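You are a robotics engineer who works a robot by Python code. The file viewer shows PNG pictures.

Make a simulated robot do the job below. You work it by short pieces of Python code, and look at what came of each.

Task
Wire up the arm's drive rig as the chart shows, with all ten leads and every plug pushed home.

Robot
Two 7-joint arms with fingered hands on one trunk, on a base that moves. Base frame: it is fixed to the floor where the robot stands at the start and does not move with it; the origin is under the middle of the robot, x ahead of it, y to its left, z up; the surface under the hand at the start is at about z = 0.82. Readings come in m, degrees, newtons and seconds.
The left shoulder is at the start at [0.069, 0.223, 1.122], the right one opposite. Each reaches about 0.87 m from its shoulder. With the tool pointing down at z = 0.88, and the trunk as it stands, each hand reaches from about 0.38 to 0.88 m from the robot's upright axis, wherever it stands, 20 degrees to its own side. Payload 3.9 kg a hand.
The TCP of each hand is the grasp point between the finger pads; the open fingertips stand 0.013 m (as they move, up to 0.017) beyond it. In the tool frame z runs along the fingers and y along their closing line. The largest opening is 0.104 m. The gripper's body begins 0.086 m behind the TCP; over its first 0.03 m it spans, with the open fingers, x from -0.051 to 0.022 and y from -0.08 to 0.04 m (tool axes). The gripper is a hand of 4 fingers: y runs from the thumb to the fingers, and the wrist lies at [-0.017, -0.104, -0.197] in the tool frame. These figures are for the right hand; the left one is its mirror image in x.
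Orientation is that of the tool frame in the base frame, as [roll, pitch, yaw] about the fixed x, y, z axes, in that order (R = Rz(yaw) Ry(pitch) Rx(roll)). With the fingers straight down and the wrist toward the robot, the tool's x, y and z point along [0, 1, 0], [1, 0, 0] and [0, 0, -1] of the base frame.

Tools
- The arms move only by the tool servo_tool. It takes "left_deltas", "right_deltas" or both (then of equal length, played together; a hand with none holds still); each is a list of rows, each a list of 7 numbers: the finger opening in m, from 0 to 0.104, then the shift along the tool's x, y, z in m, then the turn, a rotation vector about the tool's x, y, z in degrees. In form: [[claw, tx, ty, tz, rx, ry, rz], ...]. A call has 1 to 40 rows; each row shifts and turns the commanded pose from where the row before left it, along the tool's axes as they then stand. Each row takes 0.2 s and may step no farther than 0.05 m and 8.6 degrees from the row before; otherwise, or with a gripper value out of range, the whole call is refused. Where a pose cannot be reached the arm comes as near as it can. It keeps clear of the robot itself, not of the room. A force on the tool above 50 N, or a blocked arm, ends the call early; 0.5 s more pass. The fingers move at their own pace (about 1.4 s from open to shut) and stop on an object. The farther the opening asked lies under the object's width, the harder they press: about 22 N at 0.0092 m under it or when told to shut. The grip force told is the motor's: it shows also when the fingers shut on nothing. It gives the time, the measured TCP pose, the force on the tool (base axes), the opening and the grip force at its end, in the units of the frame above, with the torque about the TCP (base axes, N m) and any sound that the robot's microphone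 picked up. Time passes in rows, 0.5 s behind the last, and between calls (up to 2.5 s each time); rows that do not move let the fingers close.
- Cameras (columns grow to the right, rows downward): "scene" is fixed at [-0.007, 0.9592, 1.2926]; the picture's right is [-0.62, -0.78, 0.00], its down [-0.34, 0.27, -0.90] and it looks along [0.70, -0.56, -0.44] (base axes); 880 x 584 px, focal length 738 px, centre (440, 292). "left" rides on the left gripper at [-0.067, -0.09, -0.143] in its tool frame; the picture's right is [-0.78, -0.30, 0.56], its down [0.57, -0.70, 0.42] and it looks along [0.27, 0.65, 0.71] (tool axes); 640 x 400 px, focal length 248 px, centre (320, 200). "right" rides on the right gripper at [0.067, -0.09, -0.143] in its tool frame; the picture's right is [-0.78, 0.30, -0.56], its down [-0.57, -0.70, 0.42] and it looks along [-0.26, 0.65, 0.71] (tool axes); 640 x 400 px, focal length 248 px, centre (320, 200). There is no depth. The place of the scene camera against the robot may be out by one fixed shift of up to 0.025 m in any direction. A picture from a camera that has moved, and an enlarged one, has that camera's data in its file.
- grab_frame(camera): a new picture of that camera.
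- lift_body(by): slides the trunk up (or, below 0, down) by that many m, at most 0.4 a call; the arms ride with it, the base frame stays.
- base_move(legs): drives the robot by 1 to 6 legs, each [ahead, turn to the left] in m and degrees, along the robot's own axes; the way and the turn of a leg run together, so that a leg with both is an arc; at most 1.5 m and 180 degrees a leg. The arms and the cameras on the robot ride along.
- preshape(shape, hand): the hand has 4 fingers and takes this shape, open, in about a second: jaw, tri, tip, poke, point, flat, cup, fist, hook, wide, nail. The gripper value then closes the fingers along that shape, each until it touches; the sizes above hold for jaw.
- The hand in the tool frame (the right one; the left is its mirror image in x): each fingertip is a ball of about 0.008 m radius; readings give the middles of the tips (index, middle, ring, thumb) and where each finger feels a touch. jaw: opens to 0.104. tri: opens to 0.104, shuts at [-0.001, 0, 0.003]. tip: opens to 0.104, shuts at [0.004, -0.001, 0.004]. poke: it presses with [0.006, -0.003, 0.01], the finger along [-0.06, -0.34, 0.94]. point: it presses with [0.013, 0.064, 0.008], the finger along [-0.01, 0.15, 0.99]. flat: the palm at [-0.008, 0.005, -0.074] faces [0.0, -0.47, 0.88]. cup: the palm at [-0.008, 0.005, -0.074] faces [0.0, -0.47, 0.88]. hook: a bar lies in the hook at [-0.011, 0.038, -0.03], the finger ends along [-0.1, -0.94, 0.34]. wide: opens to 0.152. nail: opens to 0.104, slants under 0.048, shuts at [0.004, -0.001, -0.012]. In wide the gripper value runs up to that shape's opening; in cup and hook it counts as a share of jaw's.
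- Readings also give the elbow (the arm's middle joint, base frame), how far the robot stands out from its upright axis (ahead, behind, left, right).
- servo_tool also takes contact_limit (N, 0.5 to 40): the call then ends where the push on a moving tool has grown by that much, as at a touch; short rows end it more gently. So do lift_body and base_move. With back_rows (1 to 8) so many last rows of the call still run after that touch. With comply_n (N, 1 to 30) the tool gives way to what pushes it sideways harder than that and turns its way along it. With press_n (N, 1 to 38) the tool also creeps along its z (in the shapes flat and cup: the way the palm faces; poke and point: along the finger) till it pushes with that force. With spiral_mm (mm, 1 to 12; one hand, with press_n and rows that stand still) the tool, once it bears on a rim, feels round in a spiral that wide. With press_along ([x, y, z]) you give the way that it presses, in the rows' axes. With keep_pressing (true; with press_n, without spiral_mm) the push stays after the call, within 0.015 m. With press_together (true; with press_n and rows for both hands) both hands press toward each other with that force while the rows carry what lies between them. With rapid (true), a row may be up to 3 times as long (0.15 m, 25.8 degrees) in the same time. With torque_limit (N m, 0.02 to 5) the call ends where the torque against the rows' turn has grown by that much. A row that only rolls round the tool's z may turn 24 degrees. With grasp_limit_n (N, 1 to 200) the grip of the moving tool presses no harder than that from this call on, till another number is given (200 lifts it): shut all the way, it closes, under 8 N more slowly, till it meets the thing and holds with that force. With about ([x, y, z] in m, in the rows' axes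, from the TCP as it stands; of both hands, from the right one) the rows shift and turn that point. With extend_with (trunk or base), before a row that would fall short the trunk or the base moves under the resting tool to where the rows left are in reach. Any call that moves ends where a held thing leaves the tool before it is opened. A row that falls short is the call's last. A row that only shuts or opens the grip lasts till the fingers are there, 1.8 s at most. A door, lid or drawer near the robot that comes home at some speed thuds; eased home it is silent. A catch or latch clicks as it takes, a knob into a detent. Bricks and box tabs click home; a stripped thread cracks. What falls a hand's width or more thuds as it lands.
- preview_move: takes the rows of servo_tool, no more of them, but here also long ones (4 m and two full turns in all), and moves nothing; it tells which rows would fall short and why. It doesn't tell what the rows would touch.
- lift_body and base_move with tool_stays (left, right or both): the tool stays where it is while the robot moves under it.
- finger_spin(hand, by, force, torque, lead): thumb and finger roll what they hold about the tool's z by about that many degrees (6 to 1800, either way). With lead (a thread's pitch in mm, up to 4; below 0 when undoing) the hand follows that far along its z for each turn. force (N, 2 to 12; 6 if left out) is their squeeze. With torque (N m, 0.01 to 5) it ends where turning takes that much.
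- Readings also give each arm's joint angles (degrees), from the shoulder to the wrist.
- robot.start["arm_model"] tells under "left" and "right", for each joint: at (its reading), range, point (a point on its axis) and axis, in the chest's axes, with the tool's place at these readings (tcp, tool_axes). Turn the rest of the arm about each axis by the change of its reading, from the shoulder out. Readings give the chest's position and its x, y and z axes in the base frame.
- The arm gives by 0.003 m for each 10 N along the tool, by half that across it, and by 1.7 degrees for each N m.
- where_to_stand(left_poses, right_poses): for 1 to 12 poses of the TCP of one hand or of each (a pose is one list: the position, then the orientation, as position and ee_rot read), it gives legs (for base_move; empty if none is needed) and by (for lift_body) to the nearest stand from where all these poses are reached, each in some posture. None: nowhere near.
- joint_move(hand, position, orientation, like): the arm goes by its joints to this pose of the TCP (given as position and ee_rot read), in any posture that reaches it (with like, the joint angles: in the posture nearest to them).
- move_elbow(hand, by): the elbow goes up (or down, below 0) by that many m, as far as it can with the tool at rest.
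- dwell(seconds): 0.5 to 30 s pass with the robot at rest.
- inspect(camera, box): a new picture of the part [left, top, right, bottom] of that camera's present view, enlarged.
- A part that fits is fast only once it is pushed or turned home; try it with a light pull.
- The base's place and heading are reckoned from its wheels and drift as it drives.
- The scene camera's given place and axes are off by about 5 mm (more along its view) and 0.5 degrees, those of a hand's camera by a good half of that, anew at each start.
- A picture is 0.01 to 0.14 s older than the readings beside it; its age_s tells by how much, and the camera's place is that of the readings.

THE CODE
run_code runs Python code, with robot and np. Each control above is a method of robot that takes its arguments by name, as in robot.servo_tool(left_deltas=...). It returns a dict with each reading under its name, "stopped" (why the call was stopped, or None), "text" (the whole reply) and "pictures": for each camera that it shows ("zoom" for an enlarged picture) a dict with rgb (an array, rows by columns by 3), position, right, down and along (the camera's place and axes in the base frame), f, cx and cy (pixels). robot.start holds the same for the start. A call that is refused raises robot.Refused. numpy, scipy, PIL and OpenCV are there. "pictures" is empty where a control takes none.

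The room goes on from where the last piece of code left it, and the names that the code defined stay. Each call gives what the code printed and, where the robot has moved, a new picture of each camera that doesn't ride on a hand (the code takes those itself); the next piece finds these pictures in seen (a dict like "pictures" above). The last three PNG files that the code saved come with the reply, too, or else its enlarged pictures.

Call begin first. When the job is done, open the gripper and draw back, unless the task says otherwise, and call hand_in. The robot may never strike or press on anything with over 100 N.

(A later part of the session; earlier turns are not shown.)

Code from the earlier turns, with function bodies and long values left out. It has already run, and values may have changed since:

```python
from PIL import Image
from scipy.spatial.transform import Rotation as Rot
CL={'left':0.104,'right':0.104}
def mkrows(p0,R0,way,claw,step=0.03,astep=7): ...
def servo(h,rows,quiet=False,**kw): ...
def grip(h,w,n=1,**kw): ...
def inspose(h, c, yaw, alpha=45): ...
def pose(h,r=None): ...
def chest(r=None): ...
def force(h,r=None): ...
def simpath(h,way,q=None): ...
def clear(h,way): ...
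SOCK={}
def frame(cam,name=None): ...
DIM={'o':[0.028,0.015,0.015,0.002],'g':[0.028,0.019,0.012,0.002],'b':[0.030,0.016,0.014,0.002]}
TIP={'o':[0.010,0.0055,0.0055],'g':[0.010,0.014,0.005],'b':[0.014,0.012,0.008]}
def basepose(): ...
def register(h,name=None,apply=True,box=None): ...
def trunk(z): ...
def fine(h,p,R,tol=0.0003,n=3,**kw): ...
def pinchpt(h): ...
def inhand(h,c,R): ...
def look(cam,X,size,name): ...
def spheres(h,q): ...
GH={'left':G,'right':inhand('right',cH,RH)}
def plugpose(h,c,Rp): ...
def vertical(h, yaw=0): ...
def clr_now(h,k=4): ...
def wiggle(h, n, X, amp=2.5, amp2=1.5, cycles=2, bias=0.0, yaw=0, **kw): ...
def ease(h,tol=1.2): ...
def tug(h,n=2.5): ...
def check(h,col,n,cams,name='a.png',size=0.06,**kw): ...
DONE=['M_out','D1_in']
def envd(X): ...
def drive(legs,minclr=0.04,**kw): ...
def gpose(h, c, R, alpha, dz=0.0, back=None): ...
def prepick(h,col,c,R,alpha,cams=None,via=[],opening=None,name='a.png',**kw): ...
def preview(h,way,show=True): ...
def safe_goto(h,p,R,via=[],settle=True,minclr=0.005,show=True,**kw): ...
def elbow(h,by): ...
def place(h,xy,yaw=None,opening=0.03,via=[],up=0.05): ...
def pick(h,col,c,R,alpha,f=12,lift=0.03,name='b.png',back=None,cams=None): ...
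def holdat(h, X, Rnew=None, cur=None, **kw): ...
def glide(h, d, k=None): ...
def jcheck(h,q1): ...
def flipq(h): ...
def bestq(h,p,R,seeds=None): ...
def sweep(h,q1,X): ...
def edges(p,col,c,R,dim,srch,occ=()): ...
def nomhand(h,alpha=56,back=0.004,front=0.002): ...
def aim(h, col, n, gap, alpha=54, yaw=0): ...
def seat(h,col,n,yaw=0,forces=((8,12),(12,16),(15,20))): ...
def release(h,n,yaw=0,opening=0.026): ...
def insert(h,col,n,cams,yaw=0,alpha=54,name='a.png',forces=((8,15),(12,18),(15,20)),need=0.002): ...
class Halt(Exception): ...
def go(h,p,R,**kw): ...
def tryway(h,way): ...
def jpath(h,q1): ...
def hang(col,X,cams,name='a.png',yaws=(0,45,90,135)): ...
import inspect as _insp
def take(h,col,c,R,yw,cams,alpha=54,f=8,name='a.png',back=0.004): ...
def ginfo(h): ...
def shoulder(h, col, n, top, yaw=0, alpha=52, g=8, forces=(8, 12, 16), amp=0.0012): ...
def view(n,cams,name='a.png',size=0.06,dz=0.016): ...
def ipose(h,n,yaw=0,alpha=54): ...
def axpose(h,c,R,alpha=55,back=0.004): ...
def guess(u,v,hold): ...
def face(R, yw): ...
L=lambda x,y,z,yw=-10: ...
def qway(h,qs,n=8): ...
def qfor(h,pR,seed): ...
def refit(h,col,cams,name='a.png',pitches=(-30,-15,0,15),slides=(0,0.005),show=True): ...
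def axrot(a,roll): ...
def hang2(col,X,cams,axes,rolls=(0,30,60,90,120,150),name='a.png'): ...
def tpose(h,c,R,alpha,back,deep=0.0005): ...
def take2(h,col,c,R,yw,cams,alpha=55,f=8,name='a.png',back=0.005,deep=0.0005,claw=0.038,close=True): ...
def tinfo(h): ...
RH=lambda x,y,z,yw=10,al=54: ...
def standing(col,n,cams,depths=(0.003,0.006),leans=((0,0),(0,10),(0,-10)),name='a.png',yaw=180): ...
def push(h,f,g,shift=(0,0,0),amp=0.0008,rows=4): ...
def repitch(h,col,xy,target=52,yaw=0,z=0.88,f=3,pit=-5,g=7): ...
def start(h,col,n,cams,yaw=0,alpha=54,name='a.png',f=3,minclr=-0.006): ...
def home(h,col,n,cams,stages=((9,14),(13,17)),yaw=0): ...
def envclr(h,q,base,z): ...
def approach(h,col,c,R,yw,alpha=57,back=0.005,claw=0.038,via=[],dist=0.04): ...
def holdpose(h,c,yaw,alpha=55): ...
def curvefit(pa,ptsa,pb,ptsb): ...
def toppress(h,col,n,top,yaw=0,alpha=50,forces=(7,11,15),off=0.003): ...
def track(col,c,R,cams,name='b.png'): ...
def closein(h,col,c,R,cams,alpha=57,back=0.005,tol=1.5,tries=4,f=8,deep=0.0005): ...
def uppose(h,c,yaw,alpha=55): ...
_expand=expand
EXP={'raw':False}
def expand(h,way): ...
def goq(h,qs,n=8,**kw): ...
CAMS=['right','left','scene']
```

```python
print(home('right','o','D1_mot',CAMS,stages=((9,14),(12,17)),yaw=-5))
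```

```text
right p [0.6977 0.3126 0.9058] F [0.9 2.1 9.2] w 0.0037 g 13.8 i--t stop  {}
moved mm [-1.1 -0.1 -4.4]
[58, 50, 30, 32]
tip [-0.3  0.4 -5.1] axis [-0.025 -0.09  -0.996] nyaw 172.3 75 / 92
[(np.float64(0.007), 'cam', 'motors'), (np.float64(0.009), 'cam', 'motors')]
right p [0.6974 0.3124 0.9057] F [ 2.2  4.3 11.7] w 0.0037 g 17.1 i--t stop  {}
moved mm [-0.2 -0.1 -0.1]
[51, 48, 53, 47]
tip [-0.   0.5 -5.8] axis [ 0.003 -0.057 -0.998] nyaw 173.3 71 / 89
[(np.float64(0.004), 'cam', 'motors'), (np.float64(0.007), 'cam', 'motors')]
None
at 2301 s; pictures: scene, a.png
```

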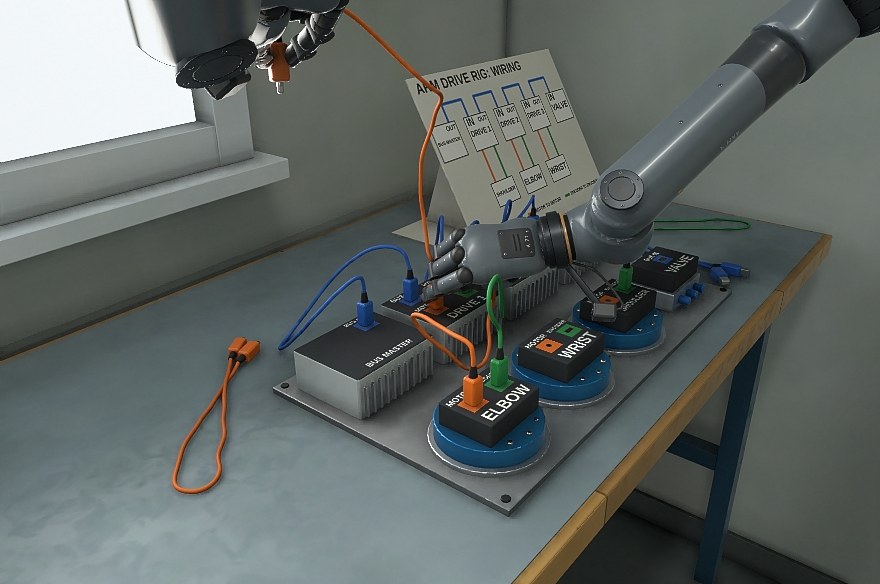

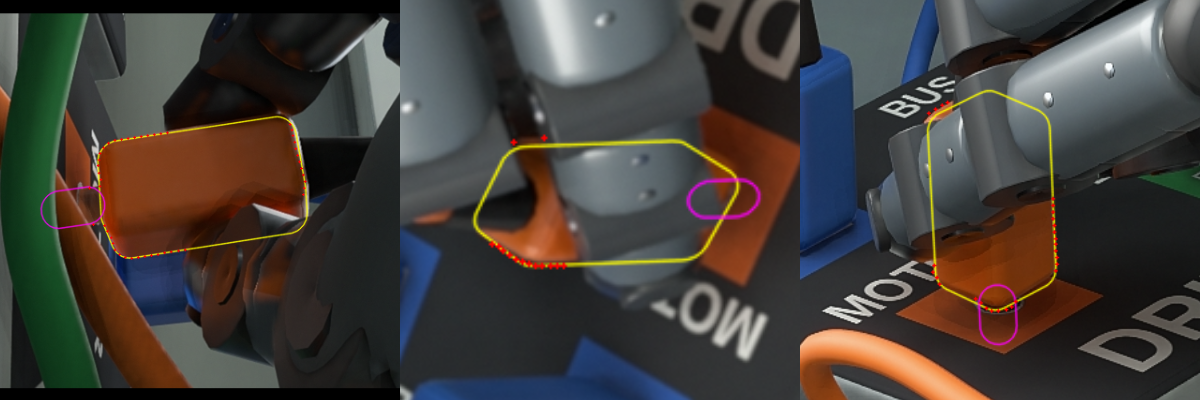

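```python
def finish(h,col,n,cams,yaw=0,opening=0.026,alpha=50,**kw):
    ease(h);grip(h,opening,2,quiet=True)
    go(h,*inspose(h,SOCK[n]+[-0.002,0,0.05],yaw,alpha),step=0.005,minclr=-0.005)
    c,R=standing(col,n,cams,depths=(TIP[col][0]*0.5,TIP[col][0]*0.8),leans=((0,0),(0,-6),(0,6)),yaw=180+yaw,name='b.png')
    out=toppress(h,col,n,c-R[:,0]*0.015,yaw=yaw,alpha=alpha,**kw);view(n,cams);return out
try: print(finish('right','o','D1_mot',CAMS,yaw=-5,opening=0.024,off=0.002))
except Halt as e: print(e)
```

```text
eased F [1.8 4.4 1.1] [0.6959 0.3124 0.9068]
right err 2.5 0.6 q [  70   44 -102   93  152   32 -111] F [ 0.1 -0.2  0.2] w 0.0228 clr 0.047 thumb plugs now 0.047 thumb
[62, 17, 66, 63, 14, 62]
tip [-1.   0.6 -5.2] axis [ 0.03  -0.03  -0.999] nyaw 172.7 118 / 170
index [ 0.5  1.5 47.7] thumb [ -0.2 -14.6  51.6] F [-0.2  2.9  0.2]
right p [0.6948 0.3066 0.9329] F [-0.4  3.1  6.8] w 0.0 g 5.0 i--t stop  {}
moved mm [-1.4  1.3 -1.3]
f 7 index [-2.6 -0.8 46.4] thumb [ -0.2 -13.4  51.4]
right p [0.6944 0.3087 0.9306] F [-1.9  2.1 11.8] w 0.0 g 13.8 i--t stop  {}
moved mm [-0.4  2.2 -2.3]
f 11 index [-5.7 -3.3 43.3] thumb [ 1.9 -9.5 52.8]
right p [0.6975 0.3101 0.9287] F [-1.5  3.1 15.4] w 0.0 g 13.4 i--t stop  {}
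moved mm [ 3.   1.4 -1.9]
f 15 index [-2.6 -1.9 41.4] thumb [ 4.2 -7.4 51.8]
None
at 2324 s; pictures: scene, b.png, a.png
```

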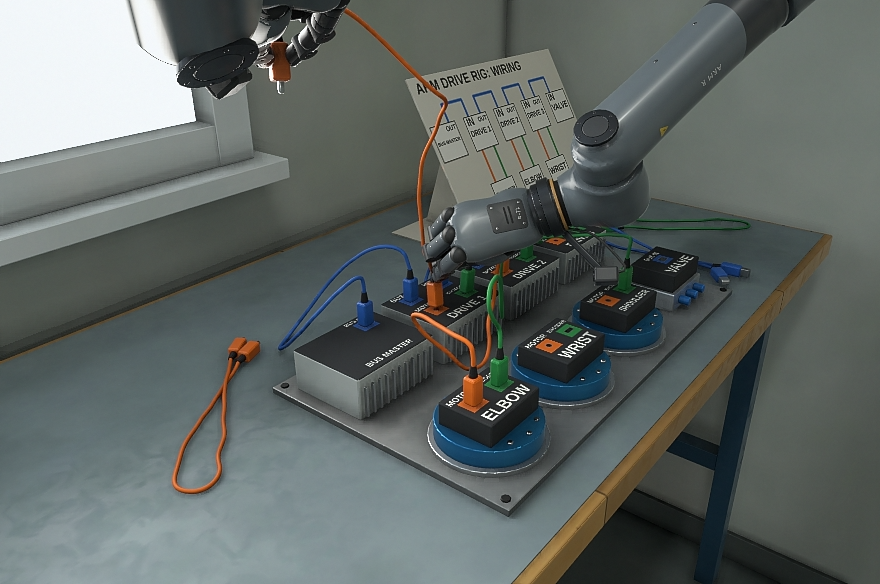

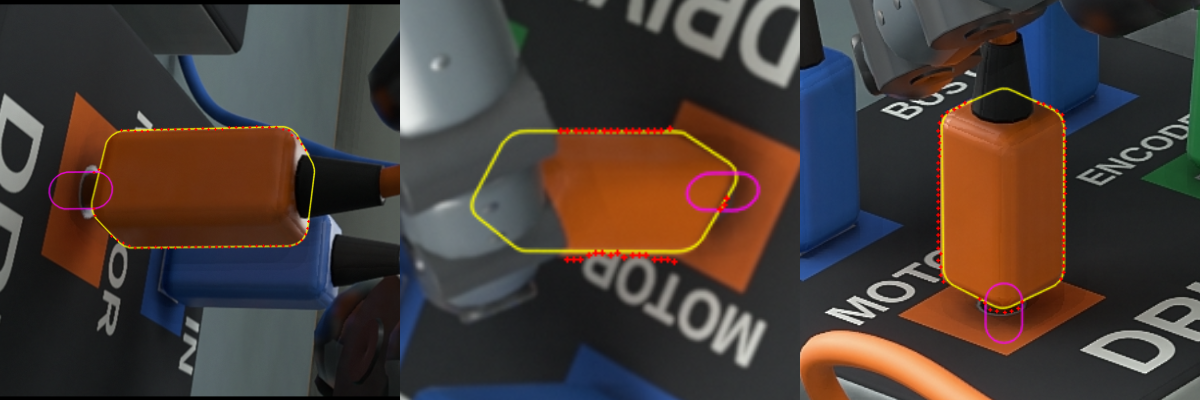

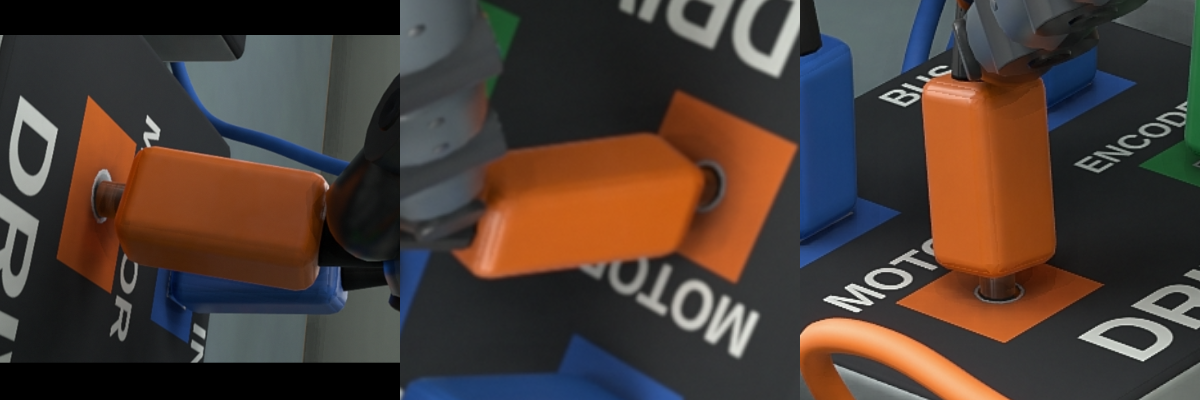

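```python
ease('right',0.8);grip('right',0.026,2,quiet=True)
try: go('right',*inspose('right',SOCK['D1_mot']+[-0.002,0,0.05],-5,52),step=0.004,minclr=-0.005)
except Halt as e: print(e)
c,R=standing('o','D1_mot',CAMS,depths=(0.003,0.005),leans=((0,0),(-7,0),(7,0)),yaw=175)
```

```text
eased F [-3.   3.1  0.6] [0.6964 0.3081 0.932 ]
right err 1.6 0.5 q [  68   44 -101   93  149   34 -111] F [ 0.1  0.1 -0.1] w 0.0269 clr 0.047 thumb plugs now 0.047 thumb
[73, 40, 74, 73, 31, 75]
tip [-0.2  0.  -5. ] axis [-0.071  0.03  -0.997] nyaw 166.0 121 / 167
at 2331 s; pictures: scene, a.png
```

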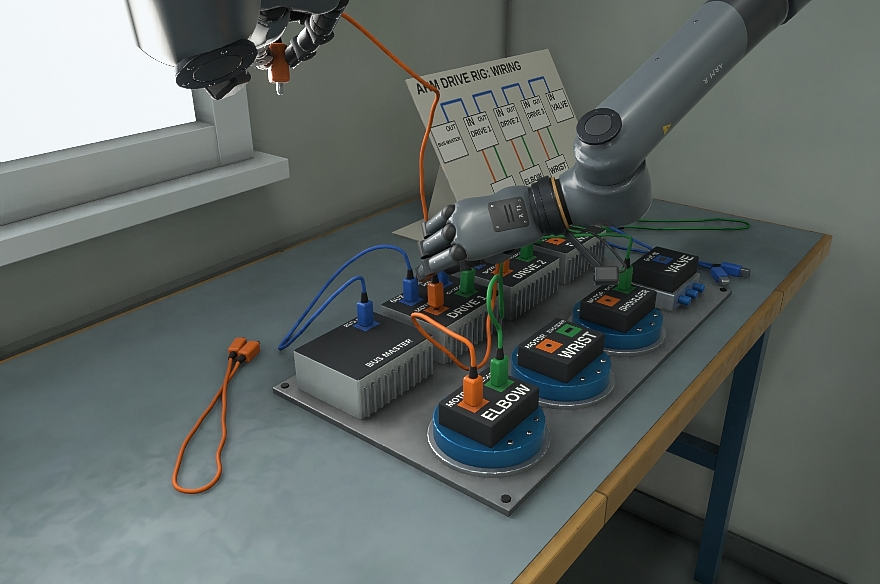

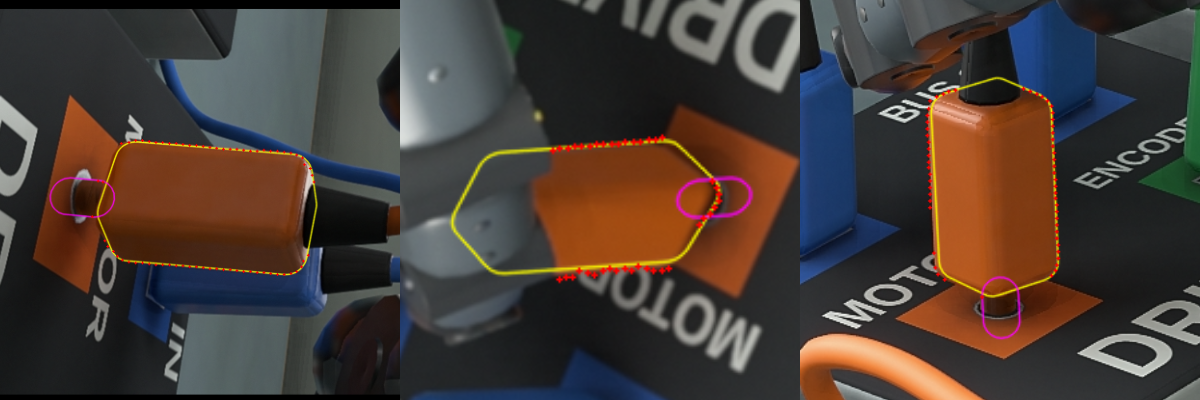

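```python
def regrip(h,col,n,c,R,yaw,alpha=52,back=0.008):
    p,Rt=inspose(h,c-R[:,0]*back,yaw,alpha)
    go(h,p,Rt,step=0.004,minclr=-0.005);fine(h,p,Rt,tol=0.0006,n=2)
    r=grip(h,0,2,grasp_limit_n=8);GH[h]=inhand(h,c,R);tinfo(h)
def upright(h,col,n,f=5,g=12):
    i,t=pinchpt(h);e=SOCK[n]-(i+t)/2;e[2]=0;print('pinch off',(-e*1000).round(1));return push(h,f,g,np.clip(e,-0.003,0.003),amp=0.0005)
try:
    regrip('right','o','D1_mot',c,R,-12)
    upright('right','o','D1_mot')
    r=wiggle('right',10,SOCK['D1_mot']+[0,0,-0.002],bias=2,yaw=-12,grasp_limit_n=16)
    clr_now('right',3)
    c,R=standing('o','D1_mot',CAMS,depths=(0.006,0.009),leans=((0,0),(0,-6)),yaw=168)
except Halt as e: print(e)
```

```text
right err 1.5 0.3 q [  66   39 -101   88  153   40 -112] F [-0.1 -0.3  0.2] w 0.0269 clr 0.03 cam motors now 0.029 cam
right p [0.6998 0.3106 0.9128] F [-0.1  0.2 -0. ] w 0.0126 g 8.3 i--t stop  {}
contacts in plug [array([-8.5, -7.4, -0.7]), array([-8.5,  9.1,  0.8])]
pinch off [ 1.9 -2.3 -0. ]
right p [0.6996 0.3149 0.91  ] F [0.6 1.1 5. ] w 0.0118 g 12.4 i--t stop  {}
moved mm [-0.2  4.3 -2.8]
right p [0.6988 0.3156 0.9072] F [-0.5  1.6  9.1] w 0.0091 g 16.3 i--t stop  {}
moved mm [-0.8  0.7 -2.8] tips [0.0081, 0.0119, 0.0033] [-0.0051, -0.0097, 0.002] t 2344.5
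[(np.float64(0.021), 'cam', 'motors'), (np.float64(0.022), 'cam', 'motors'), (np.float64(0.03), 'thumb', 'drives')]
[58, 17, 31, 23]
tip [ 0.3 -0.7 -6. ] axis [-0.067 -0.128 -0.99 ] nyaw 168.8 74 / 90
at 2345 s; pictures: scene, a.png
```

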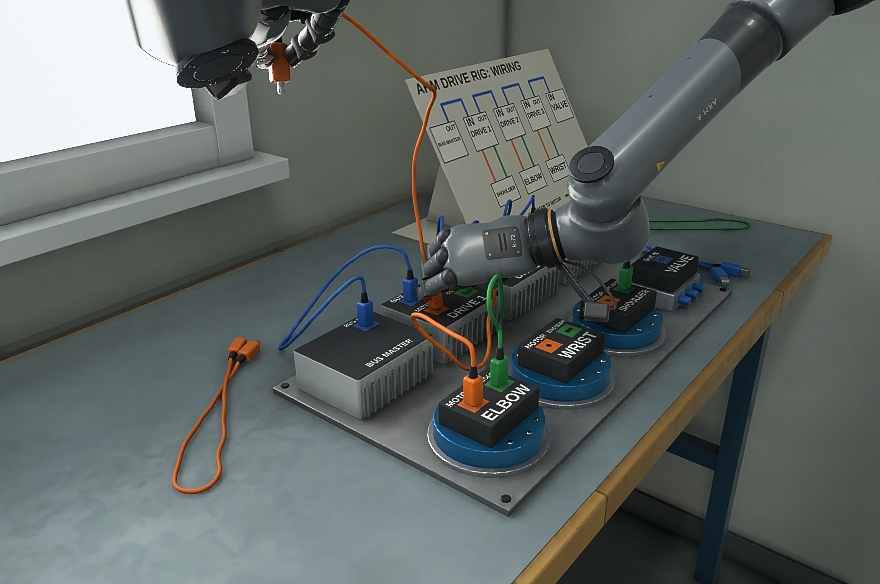

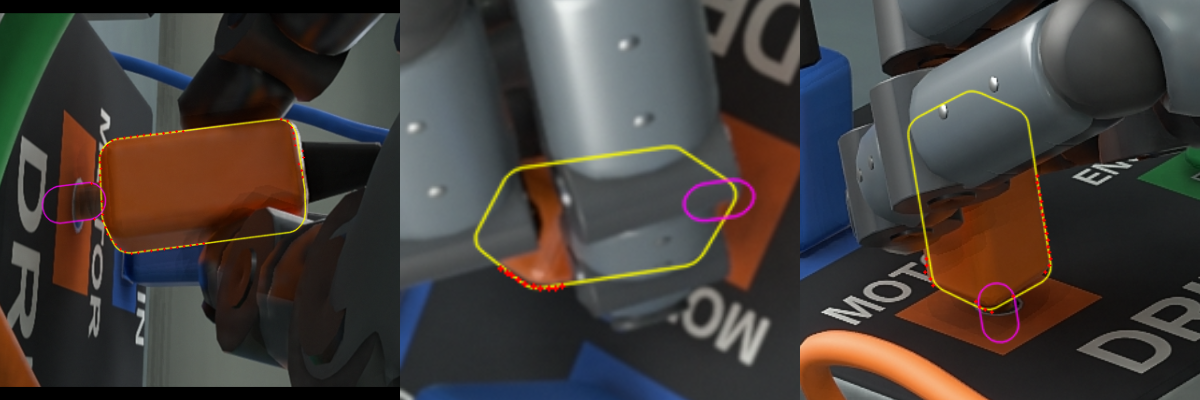

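```python
view('D1_mot',CAMS,'a.png')
c,R=standing('o','D1_mot',CAMS,depths=(0.004,0.006,0.009),leans=((0,0),(0,-6),(0,6)),name='b.png',yaw=168)
i,t=pinchpt('right');print('index',((i-SOCK['D1_mot'])*1000).round(1),'thumb',((t-SOCK['D1_mot'])*1000).round(1),force('right'))
print(DIM,TIP)
```

```text
[55, 22, 58, 54, 54, 55, 31, 25, 33]
tip [ 0.1 -0.8 -6. ] axis [-0.074 -0.128 -0.989] nyaw 168.9 73 / 88
index [ 4.  16.3 22.4] thumb [ 1.9 -8.5 27.2] [-0.5432  1.6024  9.14  ]
{'o': [0.03, 0.0146, 0.0146, 0.003], 'g': [0.03, 0.0176, 0.0128, 0.0034], 'b': [0.03, 0.016, 0.014, 0.003]} {'o': [0.0095, 0.0055, 0.0055], 'g': [0.009, 0.012, 0.0046], 'b': [0.0132, 0.0117, 0.008]}
at 2345 s; pictures: a.png, b.png
```

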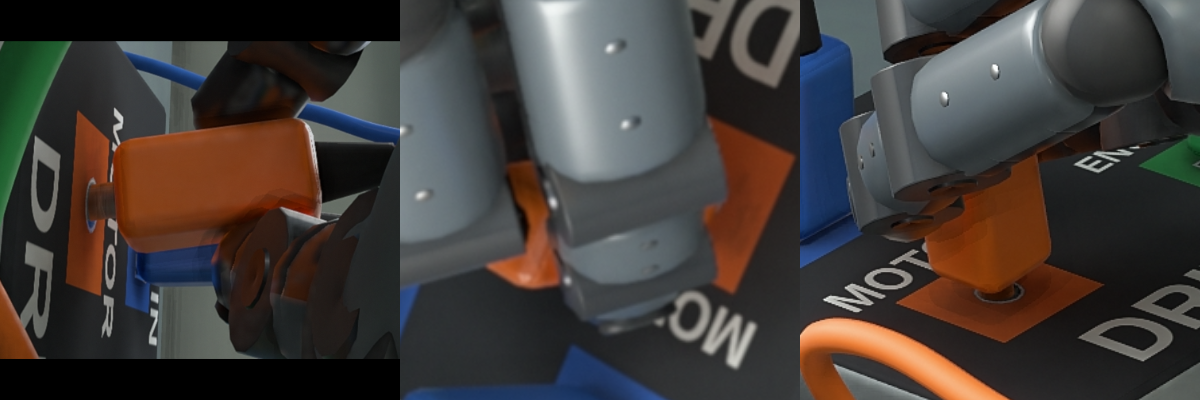

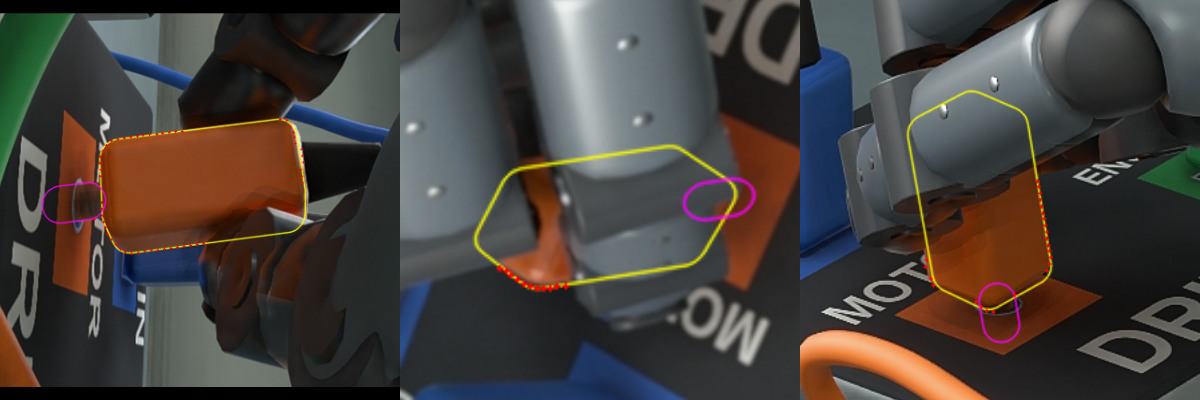

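```python
h='right';n='D1_mot'
ease(h,tol=2.5)
c,R=standing('o',n,['right','scene'],depths=(0.004,0.006),leans=((0,0),(0,-6)),name='b.png',yaw=168)
ax=R[:,0];rv=np.cross(ax,[0,0,-1.]);ang=np.arcsin(np.linalg.norm(rv));rv=rv/np.linalg.norm(rv)*ang*1.15
X=SOCK[n]+[0,0,-0.002];p0,R0=pose(h)
way=[]
for s in (0.25,0.5,0.75,1,1,1):
    Q=Rot.from_rotvec(rv*s).as_matrix();way.append((X+Q@(p0-X),Q@R0))
print(np.degrees(rv),way[-1][0]-p0)
r=servo(h,mkrows(p0,R0,way,CL[h]),grasp_limit_n=14)
c,R=standing('o',n,['right','scene'],depths=(0.004,0.006),leans=((0,0),(0,-6)),name='a.png',yaw=168)
i,t=pinchpt('right');print('index',((i-SOCK['D1_mot'])*1000).round(1),'thumb',((t-SOCK['D1_mot'])*1000).round(1),force('right'));clr_now(h,2)
```

```text
eased F [0.2 1.7 2.4] [0.6985 0.3133 0.9083]
[29, 21, 44, 18]
tip [-1.1  1.  -5. ] axis [-0.053 -0.091 -0.994] nyaw 169.8 65 / 86
[ 6.0036 -3.4962  0.    ] [-0.0018 -0.0032 -0.0001]
right p [0.6968 0.3108 0.9096] F [0.5 2.3 2.7] w 0.0079 g 13.9 i--t stop  {}
[48, 49, 52, 52]
tip [-0.1  0.3 -4. ] axis [ 0.004  0.015 -1.   ] nyaw 170.1 65 / 78
index [ 4.  11.7 25. ] thumb [ -0.8 -13.1  27.7] [0.4802 2.3438 2.72  ]
[(np.float64(0.006), 'cam', 'motors'), (np.float64(0.009), 'cam', 'motors')]
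at 2348 s; pictures: scene, b.png, a.png
```

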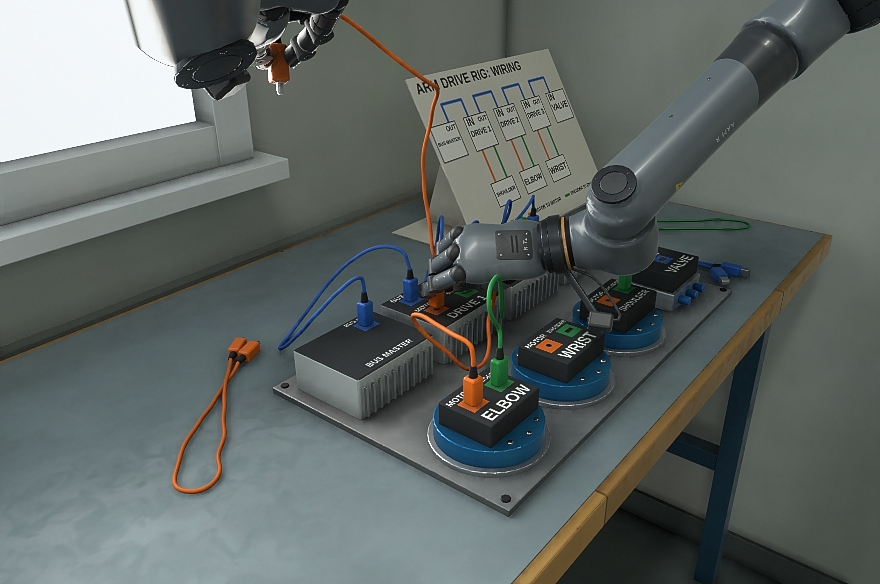

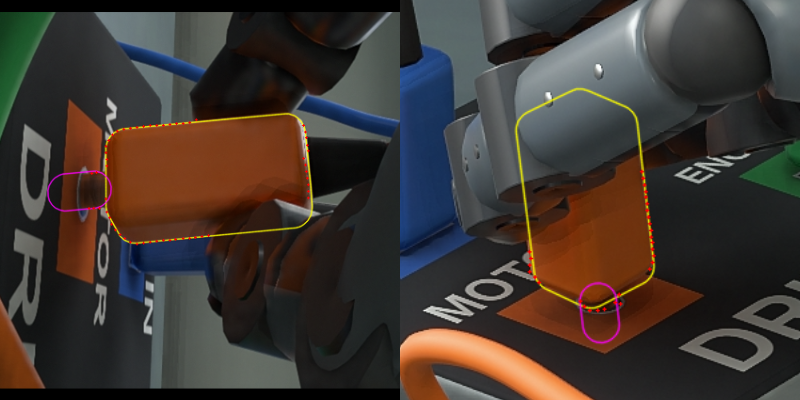

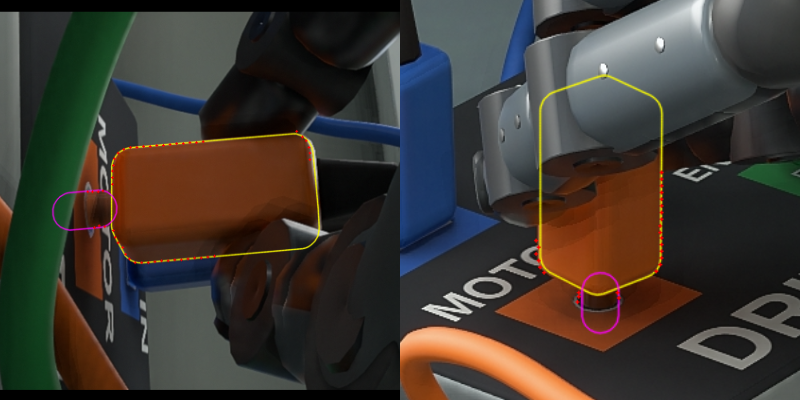

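```python
r=push(h,12,17,(-0.0008,-0.0012,0),amp=0.0006)
c,R=standing('o',n,['right','scene'],depths=(0.005,0.009),leans=((0,0),(0,-6)),name='a.png',yaw=168)
i,t=pinchpt('right');print('index',((i-SOCK['D1_mot'])*1000).round(1),'thumb',((t-SOCK['D1_mot'])*1000).round(1),force('right'));clr_now(h,2)
```

```text
right p [0.6965 0.3105 0.9029] F [ 0.8  2.9 11.6] w 0.0074 g 17.4 i--t stop  {'heard': 'snap'}
moved mm [-0.3 -0.3 -6.7]
[21, 7, 34, 33]
tip [-0.   0.1 -9.8] axis [ 0.013 -0.014 -1.   ] nyaw 168.8 38 / 42
index [ 3.9 12.  19.7] thumb [ -1.2 -13.   22.5] [ 0.785   2.8546 11.63  ]
[(np.float64(-0.002), 'cam', 'motors'), (np.float64(0.001), 'cam', 'motors')]
at 2352 s; pictures: scene, a.png
```

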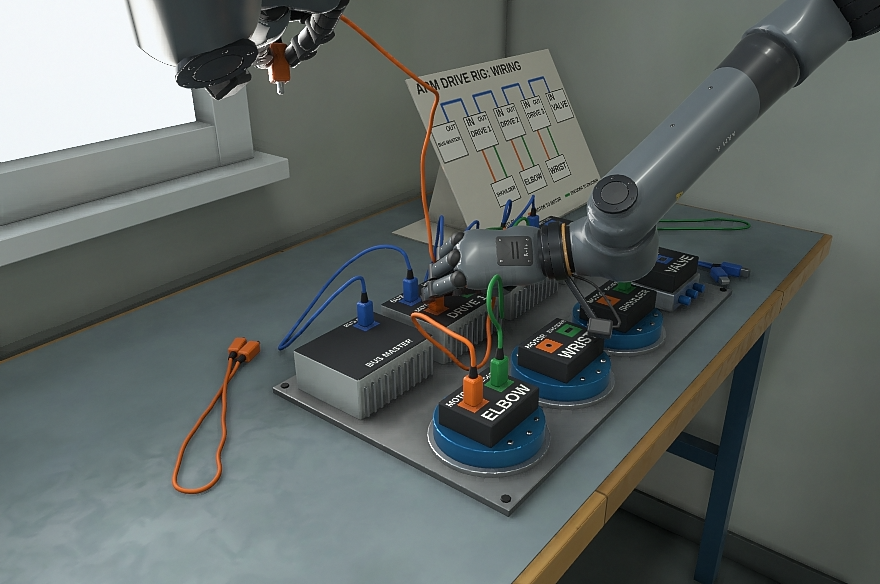

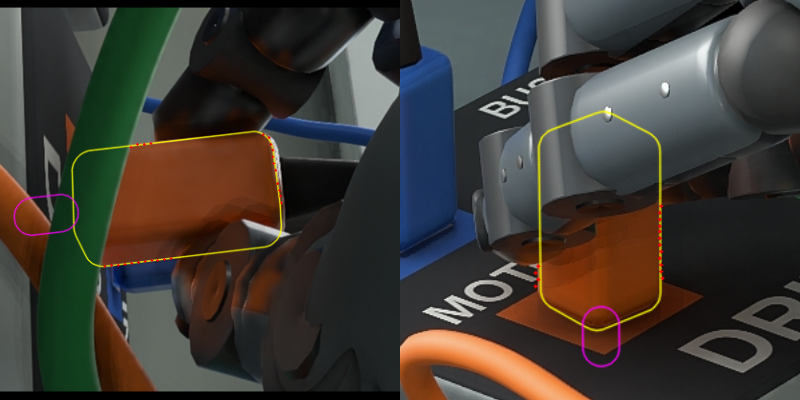

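```python
def setup(h,col,n,cams,yaw=0,k=1.15,g=14,pitch=1.0):
    # swing the hand about the socket so that a leaning plug stands upright
    full=TIP[col][0]
    ease(h,tol=2.5)
    c,R=standing(col,n,cams,depths=(full*0.45,full*0.7),leans=((0,0),(0,-6 if h=='right' else 6)),name='b.png',yaw=180+yaw)
    rv=np.cross(R[:,0],[0,0,-1.]);ang=np.arcsin(np.linalg.norm(rv));rv=rv/np.linalg.norm(rv)*ang*k
    X=SOCK[n]+[0,0,-0.002];p0,R0=pose(h);way=[]
    for s in (0.25,0.5,0.75,1,1,1):
        Q=Rot.from_rotvec(rv*s).as_matrix();way.append((X+Q@(p0-X),Q@R0))
    print('turn',np.degrees(rv).round(1))
    r=servo(h,mkrows(p0,R0,way,CL[h]),grasp_limit_n=g)
    c,R=standing(col,n,cams,depths=(full*0.45,full*0.7),leans=((0,0),),name='b.png',yaw=180+yaw);GH[h]=inhand(h,c,R);clr_now(h,2)
    return c,R
import inspect as _i2
release('right','D1_mot',yaw=-12)
print(DONE)
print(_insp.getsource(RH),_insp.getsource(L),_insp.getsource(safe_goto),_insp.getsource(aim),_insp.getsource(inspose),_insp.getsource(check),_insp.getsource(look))
```

```text
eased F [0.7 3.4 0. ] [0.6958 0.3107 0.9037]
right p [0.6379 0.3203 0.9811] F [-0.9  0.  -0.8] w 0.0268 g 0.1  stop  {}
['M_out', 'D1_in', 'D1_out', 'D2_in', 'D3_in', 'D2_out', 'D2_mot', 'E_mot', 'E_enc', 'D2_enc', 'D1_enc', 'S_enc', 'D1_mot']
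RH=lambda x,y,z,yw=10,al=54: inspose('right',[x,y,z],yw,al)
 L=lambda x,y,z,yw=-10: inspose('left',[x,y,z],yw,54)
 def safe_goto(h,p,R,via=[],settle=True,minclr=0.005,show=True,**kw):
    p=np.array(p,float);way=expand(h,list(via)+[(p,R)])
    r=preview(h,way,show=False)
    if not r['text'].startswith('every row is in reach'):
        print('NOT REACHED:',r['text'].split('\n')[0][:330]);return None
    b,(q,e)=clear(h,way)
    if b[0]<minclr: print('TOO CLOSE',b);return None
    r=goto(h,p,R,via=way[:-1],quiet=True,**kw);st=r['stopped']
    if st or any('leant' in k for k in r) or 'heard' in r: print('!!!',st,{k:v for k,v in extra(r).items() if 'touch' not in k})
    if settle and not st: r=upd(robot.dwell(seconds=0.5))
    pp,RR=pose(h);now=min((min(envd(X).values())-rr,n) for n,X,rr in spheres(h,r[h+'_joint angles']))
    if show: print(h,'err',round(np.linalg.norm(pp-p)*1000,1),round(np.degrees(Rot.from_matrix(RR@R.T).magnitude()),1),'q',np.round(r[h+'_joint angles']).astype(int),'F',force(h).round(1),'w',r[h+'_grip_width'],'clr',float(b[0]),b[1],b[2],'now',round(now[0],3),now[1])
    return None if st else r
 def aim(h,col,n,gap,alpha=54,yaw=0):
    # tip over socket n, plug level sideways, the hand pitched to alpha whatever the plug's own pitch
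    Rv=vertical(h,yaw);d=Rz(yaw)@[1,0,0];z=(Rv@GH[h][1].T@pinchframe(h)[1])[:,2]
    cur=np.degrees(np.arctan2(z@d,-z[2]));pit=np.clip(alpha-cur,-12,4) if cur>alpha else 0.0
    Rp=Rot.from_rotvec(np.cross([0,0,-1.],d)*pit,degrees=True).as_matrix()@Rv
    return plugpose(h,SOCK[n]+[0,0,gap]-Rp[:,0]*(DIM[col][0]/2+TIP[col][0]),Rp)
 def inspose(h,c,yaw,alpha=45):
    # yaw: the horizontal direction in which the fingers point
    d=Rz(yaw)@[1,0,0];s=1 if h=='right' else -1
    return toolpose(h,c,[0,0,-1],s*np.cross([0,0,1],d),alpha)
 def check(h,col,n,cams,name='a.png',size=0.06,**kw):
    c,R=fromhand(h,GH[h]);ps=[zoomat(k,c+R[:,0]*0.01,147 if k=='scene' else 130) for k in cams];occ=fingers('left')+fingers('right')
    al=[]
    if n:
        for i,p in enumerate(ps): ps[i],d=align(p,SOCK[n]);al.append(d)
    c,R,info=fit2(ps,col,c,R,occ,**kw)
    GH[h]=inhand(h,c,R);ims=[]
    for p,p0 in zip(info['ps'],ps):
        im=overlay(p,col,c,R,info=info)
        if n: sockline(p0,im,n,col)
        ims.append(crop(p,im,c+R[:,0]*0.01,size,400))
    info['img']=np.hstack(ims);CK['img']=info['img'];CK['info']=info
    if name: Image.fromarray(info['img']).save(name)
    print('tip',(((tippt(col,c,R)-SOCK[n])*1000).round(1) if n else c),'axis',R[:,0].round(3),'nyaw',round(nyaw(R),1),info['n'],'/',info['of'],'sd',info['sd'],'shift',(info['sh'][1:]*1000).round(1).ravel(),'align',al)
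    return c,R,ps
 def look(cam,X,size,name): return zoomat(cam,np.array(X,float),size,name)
at 2359 s; pictures: scene
```

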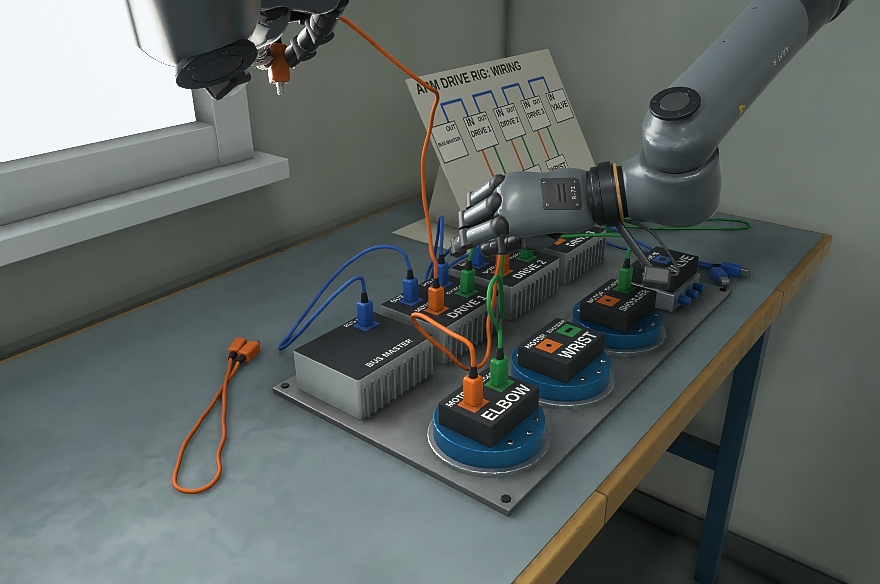

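```python
r=safe_goto('right',*RH(.60,.22,1.06,10,48))
r=safe_goto('right',*RH(.60,-.08,1.06,40,45))
c,R,ps=check('left','o',None,['left','scene'],'a.png');tinfo('left');print(ginfo('left'))
p=frame('right');Image.fromarray(p['rgb']).resize((960,600)).save('b.png')
```

```text
right err 2.0 0.6 q [  73   85  -98  127  137   10 -104] F [-0.  -0.2  0.1] w 0.0268 clr 0.119 cam motors now 0.16 thumb
right err 1.8 0.2 q [  29   66  -17   56  131  -97 -143] F [-0.2 -0.1 -0. ] w 0.0268 clr 0.152 thumb plugs now 0.167 wrist
tip [0.6817 0.5295 1.1943] axis [-0.302  0.258 -0.918] nyaw 157.3 101 / 109 sd [0.8 0.9 0.3 1.9 1.8 1.2] shift [-0.6  0.4] align []
contacts in plug [array([-4.4,  7.8,  2.1]), array([-3.1, -6.3,  2.6])]
left alpha 76.6 side tilt -5.9 normal vs closing 2.2 pinch in plug [-4.2 -0.8  2.6]
None
at 2365 s; pictures: scene, a.png, b.png
```

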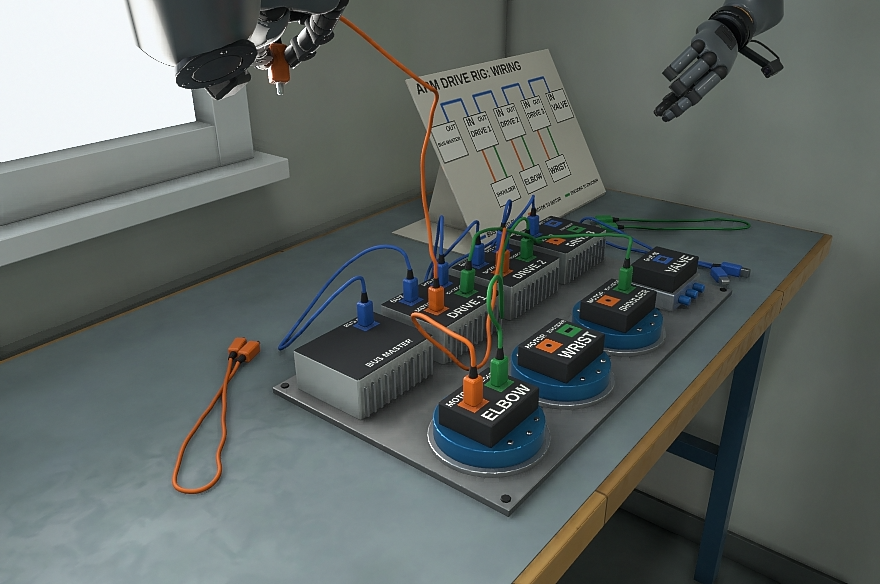

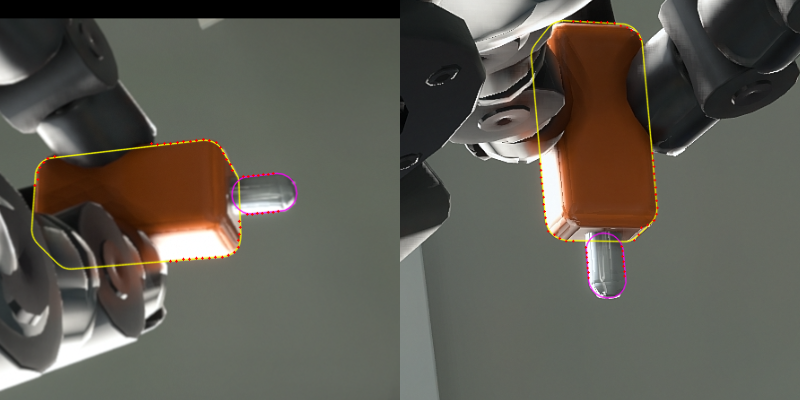

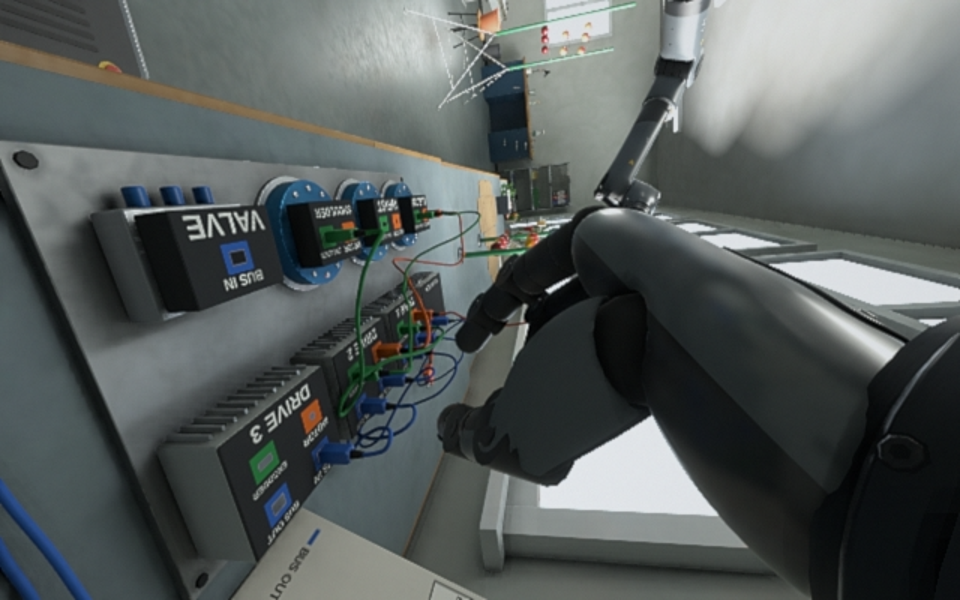

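```python
print(basepose(),chest())
```

```text
[ 0.0566  0.3702 -0.5143] (array([0.0552, 0.3706, 1.3518]), array([[ 0.9999,  0.0109,  0.0004],
       [-0.0109,  0.9999, -0.0002],
       [-0.0003,  0.0002,  1.    ]]))
at 2365 s; pictures: none, as the robot has not moved
```

```python
r=safe_goto('left',*L(.55,.40,1.16,-15),step=0.02)
r=safe_goto('left',*L(.50,.20,1.04,-10),step=0.02)
c,R,ps=check('left','o',None,['left','right','scene'],'a.png');tinfo('left');ginfo('left')
p=frame('right');Image.fromarray(p['rgb']).resize((960,600)).save('b.png')
```

```text
left err 2.6 0.2 q [ 23  68 -49 140  16 -26  -9] F [ 0.1 -0.3 -0.1] w 0.0052 clr 0.247 thumb plugs now 0.247 thumb
left err 3.9 0.4 q [ 14  16 -68 109 -25 -38  -8] F [ 0.1 -0.1  0.1] w 0.0052 clr 0.17 thumb motors now 0.169 thumb
tip [0.5008 0.1959 1.0331] axis [-0.415  0.164 -0.895] nyaw 173.5 135 / 175 sd [0.4 0.3 0.2 0.9 0.3 1.2] shift [-1.  -0.5 -0.7  0.1] align []
contacts in plug [array([-3.2,  7.5,  4.3]), array([-3.6, -6.9,  3.9])]
left alpha 80.3 side tilt -5.1 normal vs closing 3.4 pinch in plug [-4.2 -0.8  4.2]
at 2372 s; pictures: scene, a.png, b.png
```

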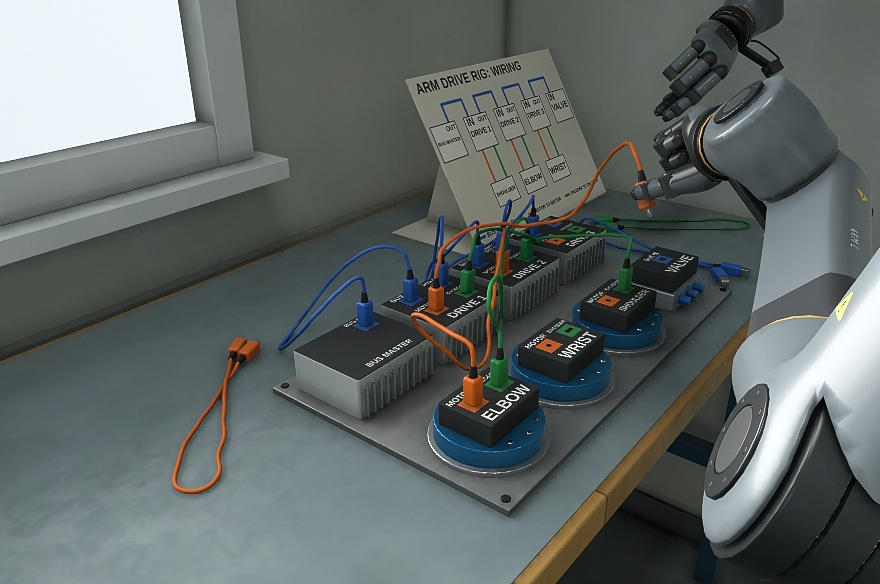

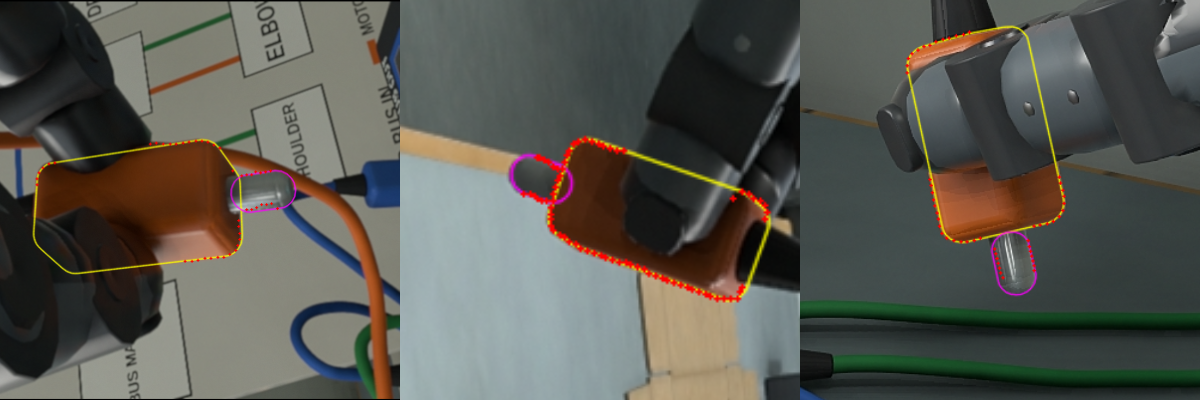

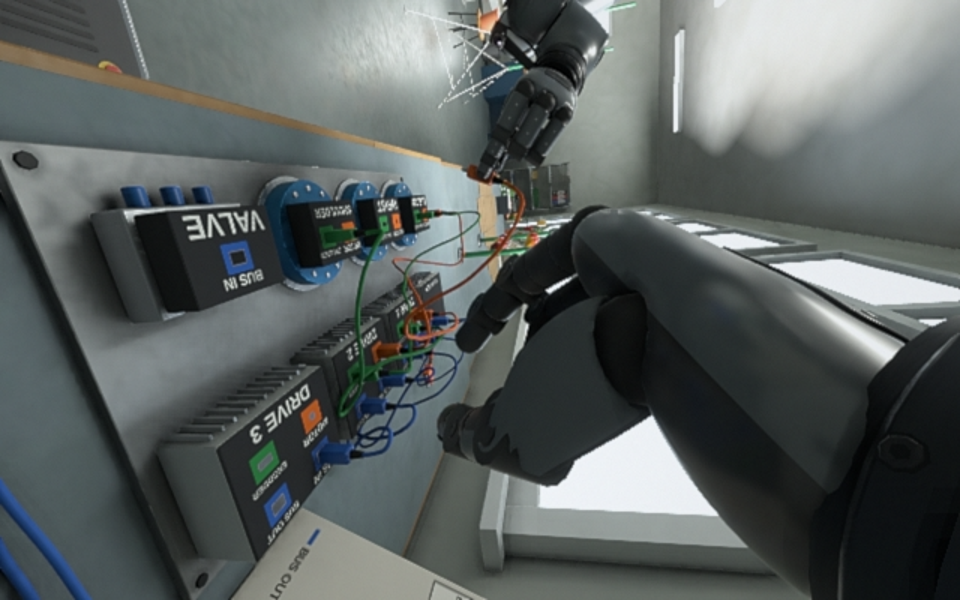

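```python
h='left'
Rv=vertical(h,0);Rp=Rot.from_rotvec(np.cross([0,0,-1.],[1,0,0])*-5,degrees=True).as_matrix()@Rv
for xy in [(0.52,0.283),(0.52,0.17)]:
    p,Rt=plugpose(h,np.array([*xy,0.884])-Rp[:,0]*(0.015+0.0095),Rp)
    way=expand(h,[(p+[0,0,0.03],Rt),(p,Rt)]);print(xy,preview(h,way,show=False)['text'][:100],clear(h,way)[0])
```

```text
(0.52, 0.283) every row is in reach
left fingertips at the last pose, as now bent (base frame): [[0.438, 0.389, 0. (np.float64(0.028), 'thumb', 'motors', 4, 5)
(0.52, 0.17) every row is in reach
left fingertips at the last pose, as now bent (base frame): [[0.466, 0.279, 0. (np.float64(0.028), 'thumb', 'motors', 3, 4)
at 2372 s; pictures: scene
```

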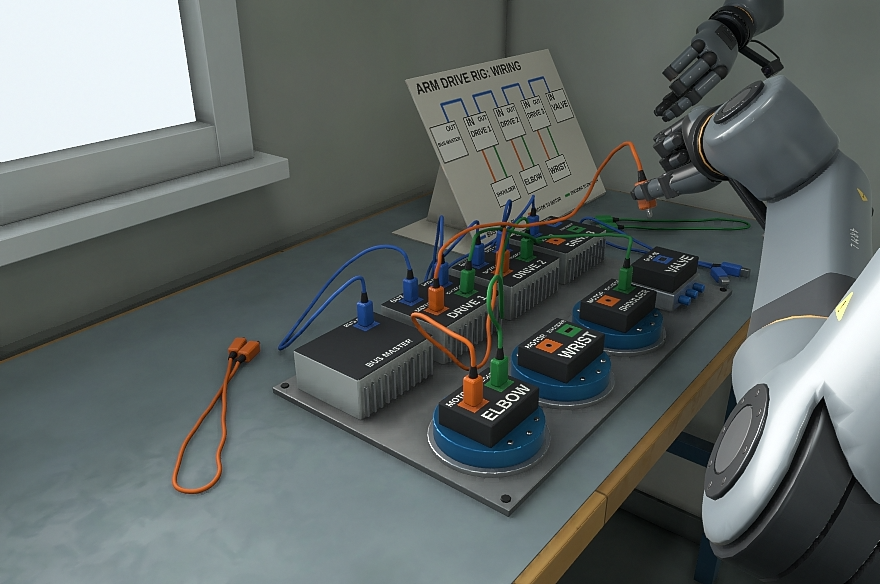

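```python
repitch('left','o',(0.519,0.172),target=54)
c,R,ps=check('left','o',None,['left','right','scene'],'a.png');tinfo('left');ginfo('left')
```

```text
left err 1.7 0.4 q [  15    6  -67   64 -116  -36   76] F [ 0.1  0.1 -0.4] w 0.0057 clr 0.028 thumb motors now 0.029 thumb
left p [0.5146 0.1727 0.9127] F [ 0.  -0.   1.2] w 0.0068 g 7.4 i--t stop  {}
moved mm [-0.6 -2.2 -5. ] tips [-0.0082, 0.0096, 0.0041] [-0.0001, -0.0108, 0.0016] t 2377.2
left p [0.5145 0.1727 0.9125] F [-0.2 -0.4  2.6] w 0.0053 g 7.5 i--t stop  {}
moved mm [-0.1 -0.1 -0.2] tips [-0.0082, 0.0096, 0.0041] [0.0004, -0.0108, 0.0028] t 2378.6
left p [0.5178 0.1762 0.9114] F [0.1 0.3 2. ] w 0.0087 g 6.7 i--t stop  {}
eased F [0.1 0.  0. ] [0.5182 0.1754 0.9111]
tip [0.5212 0.1735 0.9222] axis [-0.114  0.03  -0.993] nyaw 179.5 39 / 83 sd [0.5 0.3 0.2 1.2 1.  2. ] shift [-0.3 -0.1 -0.3  0.6] align []
contacts in plug [array([-2.6,  4.4,  3.6]), array([ -2.2, -10.1,   3.6])]
left alpha 60.9 side tilt -7.4 normal vs closing 0.8 pinch in plug [-2.5 -1.9  3.7]
at 2385 s; pictures: scene, a.png
```

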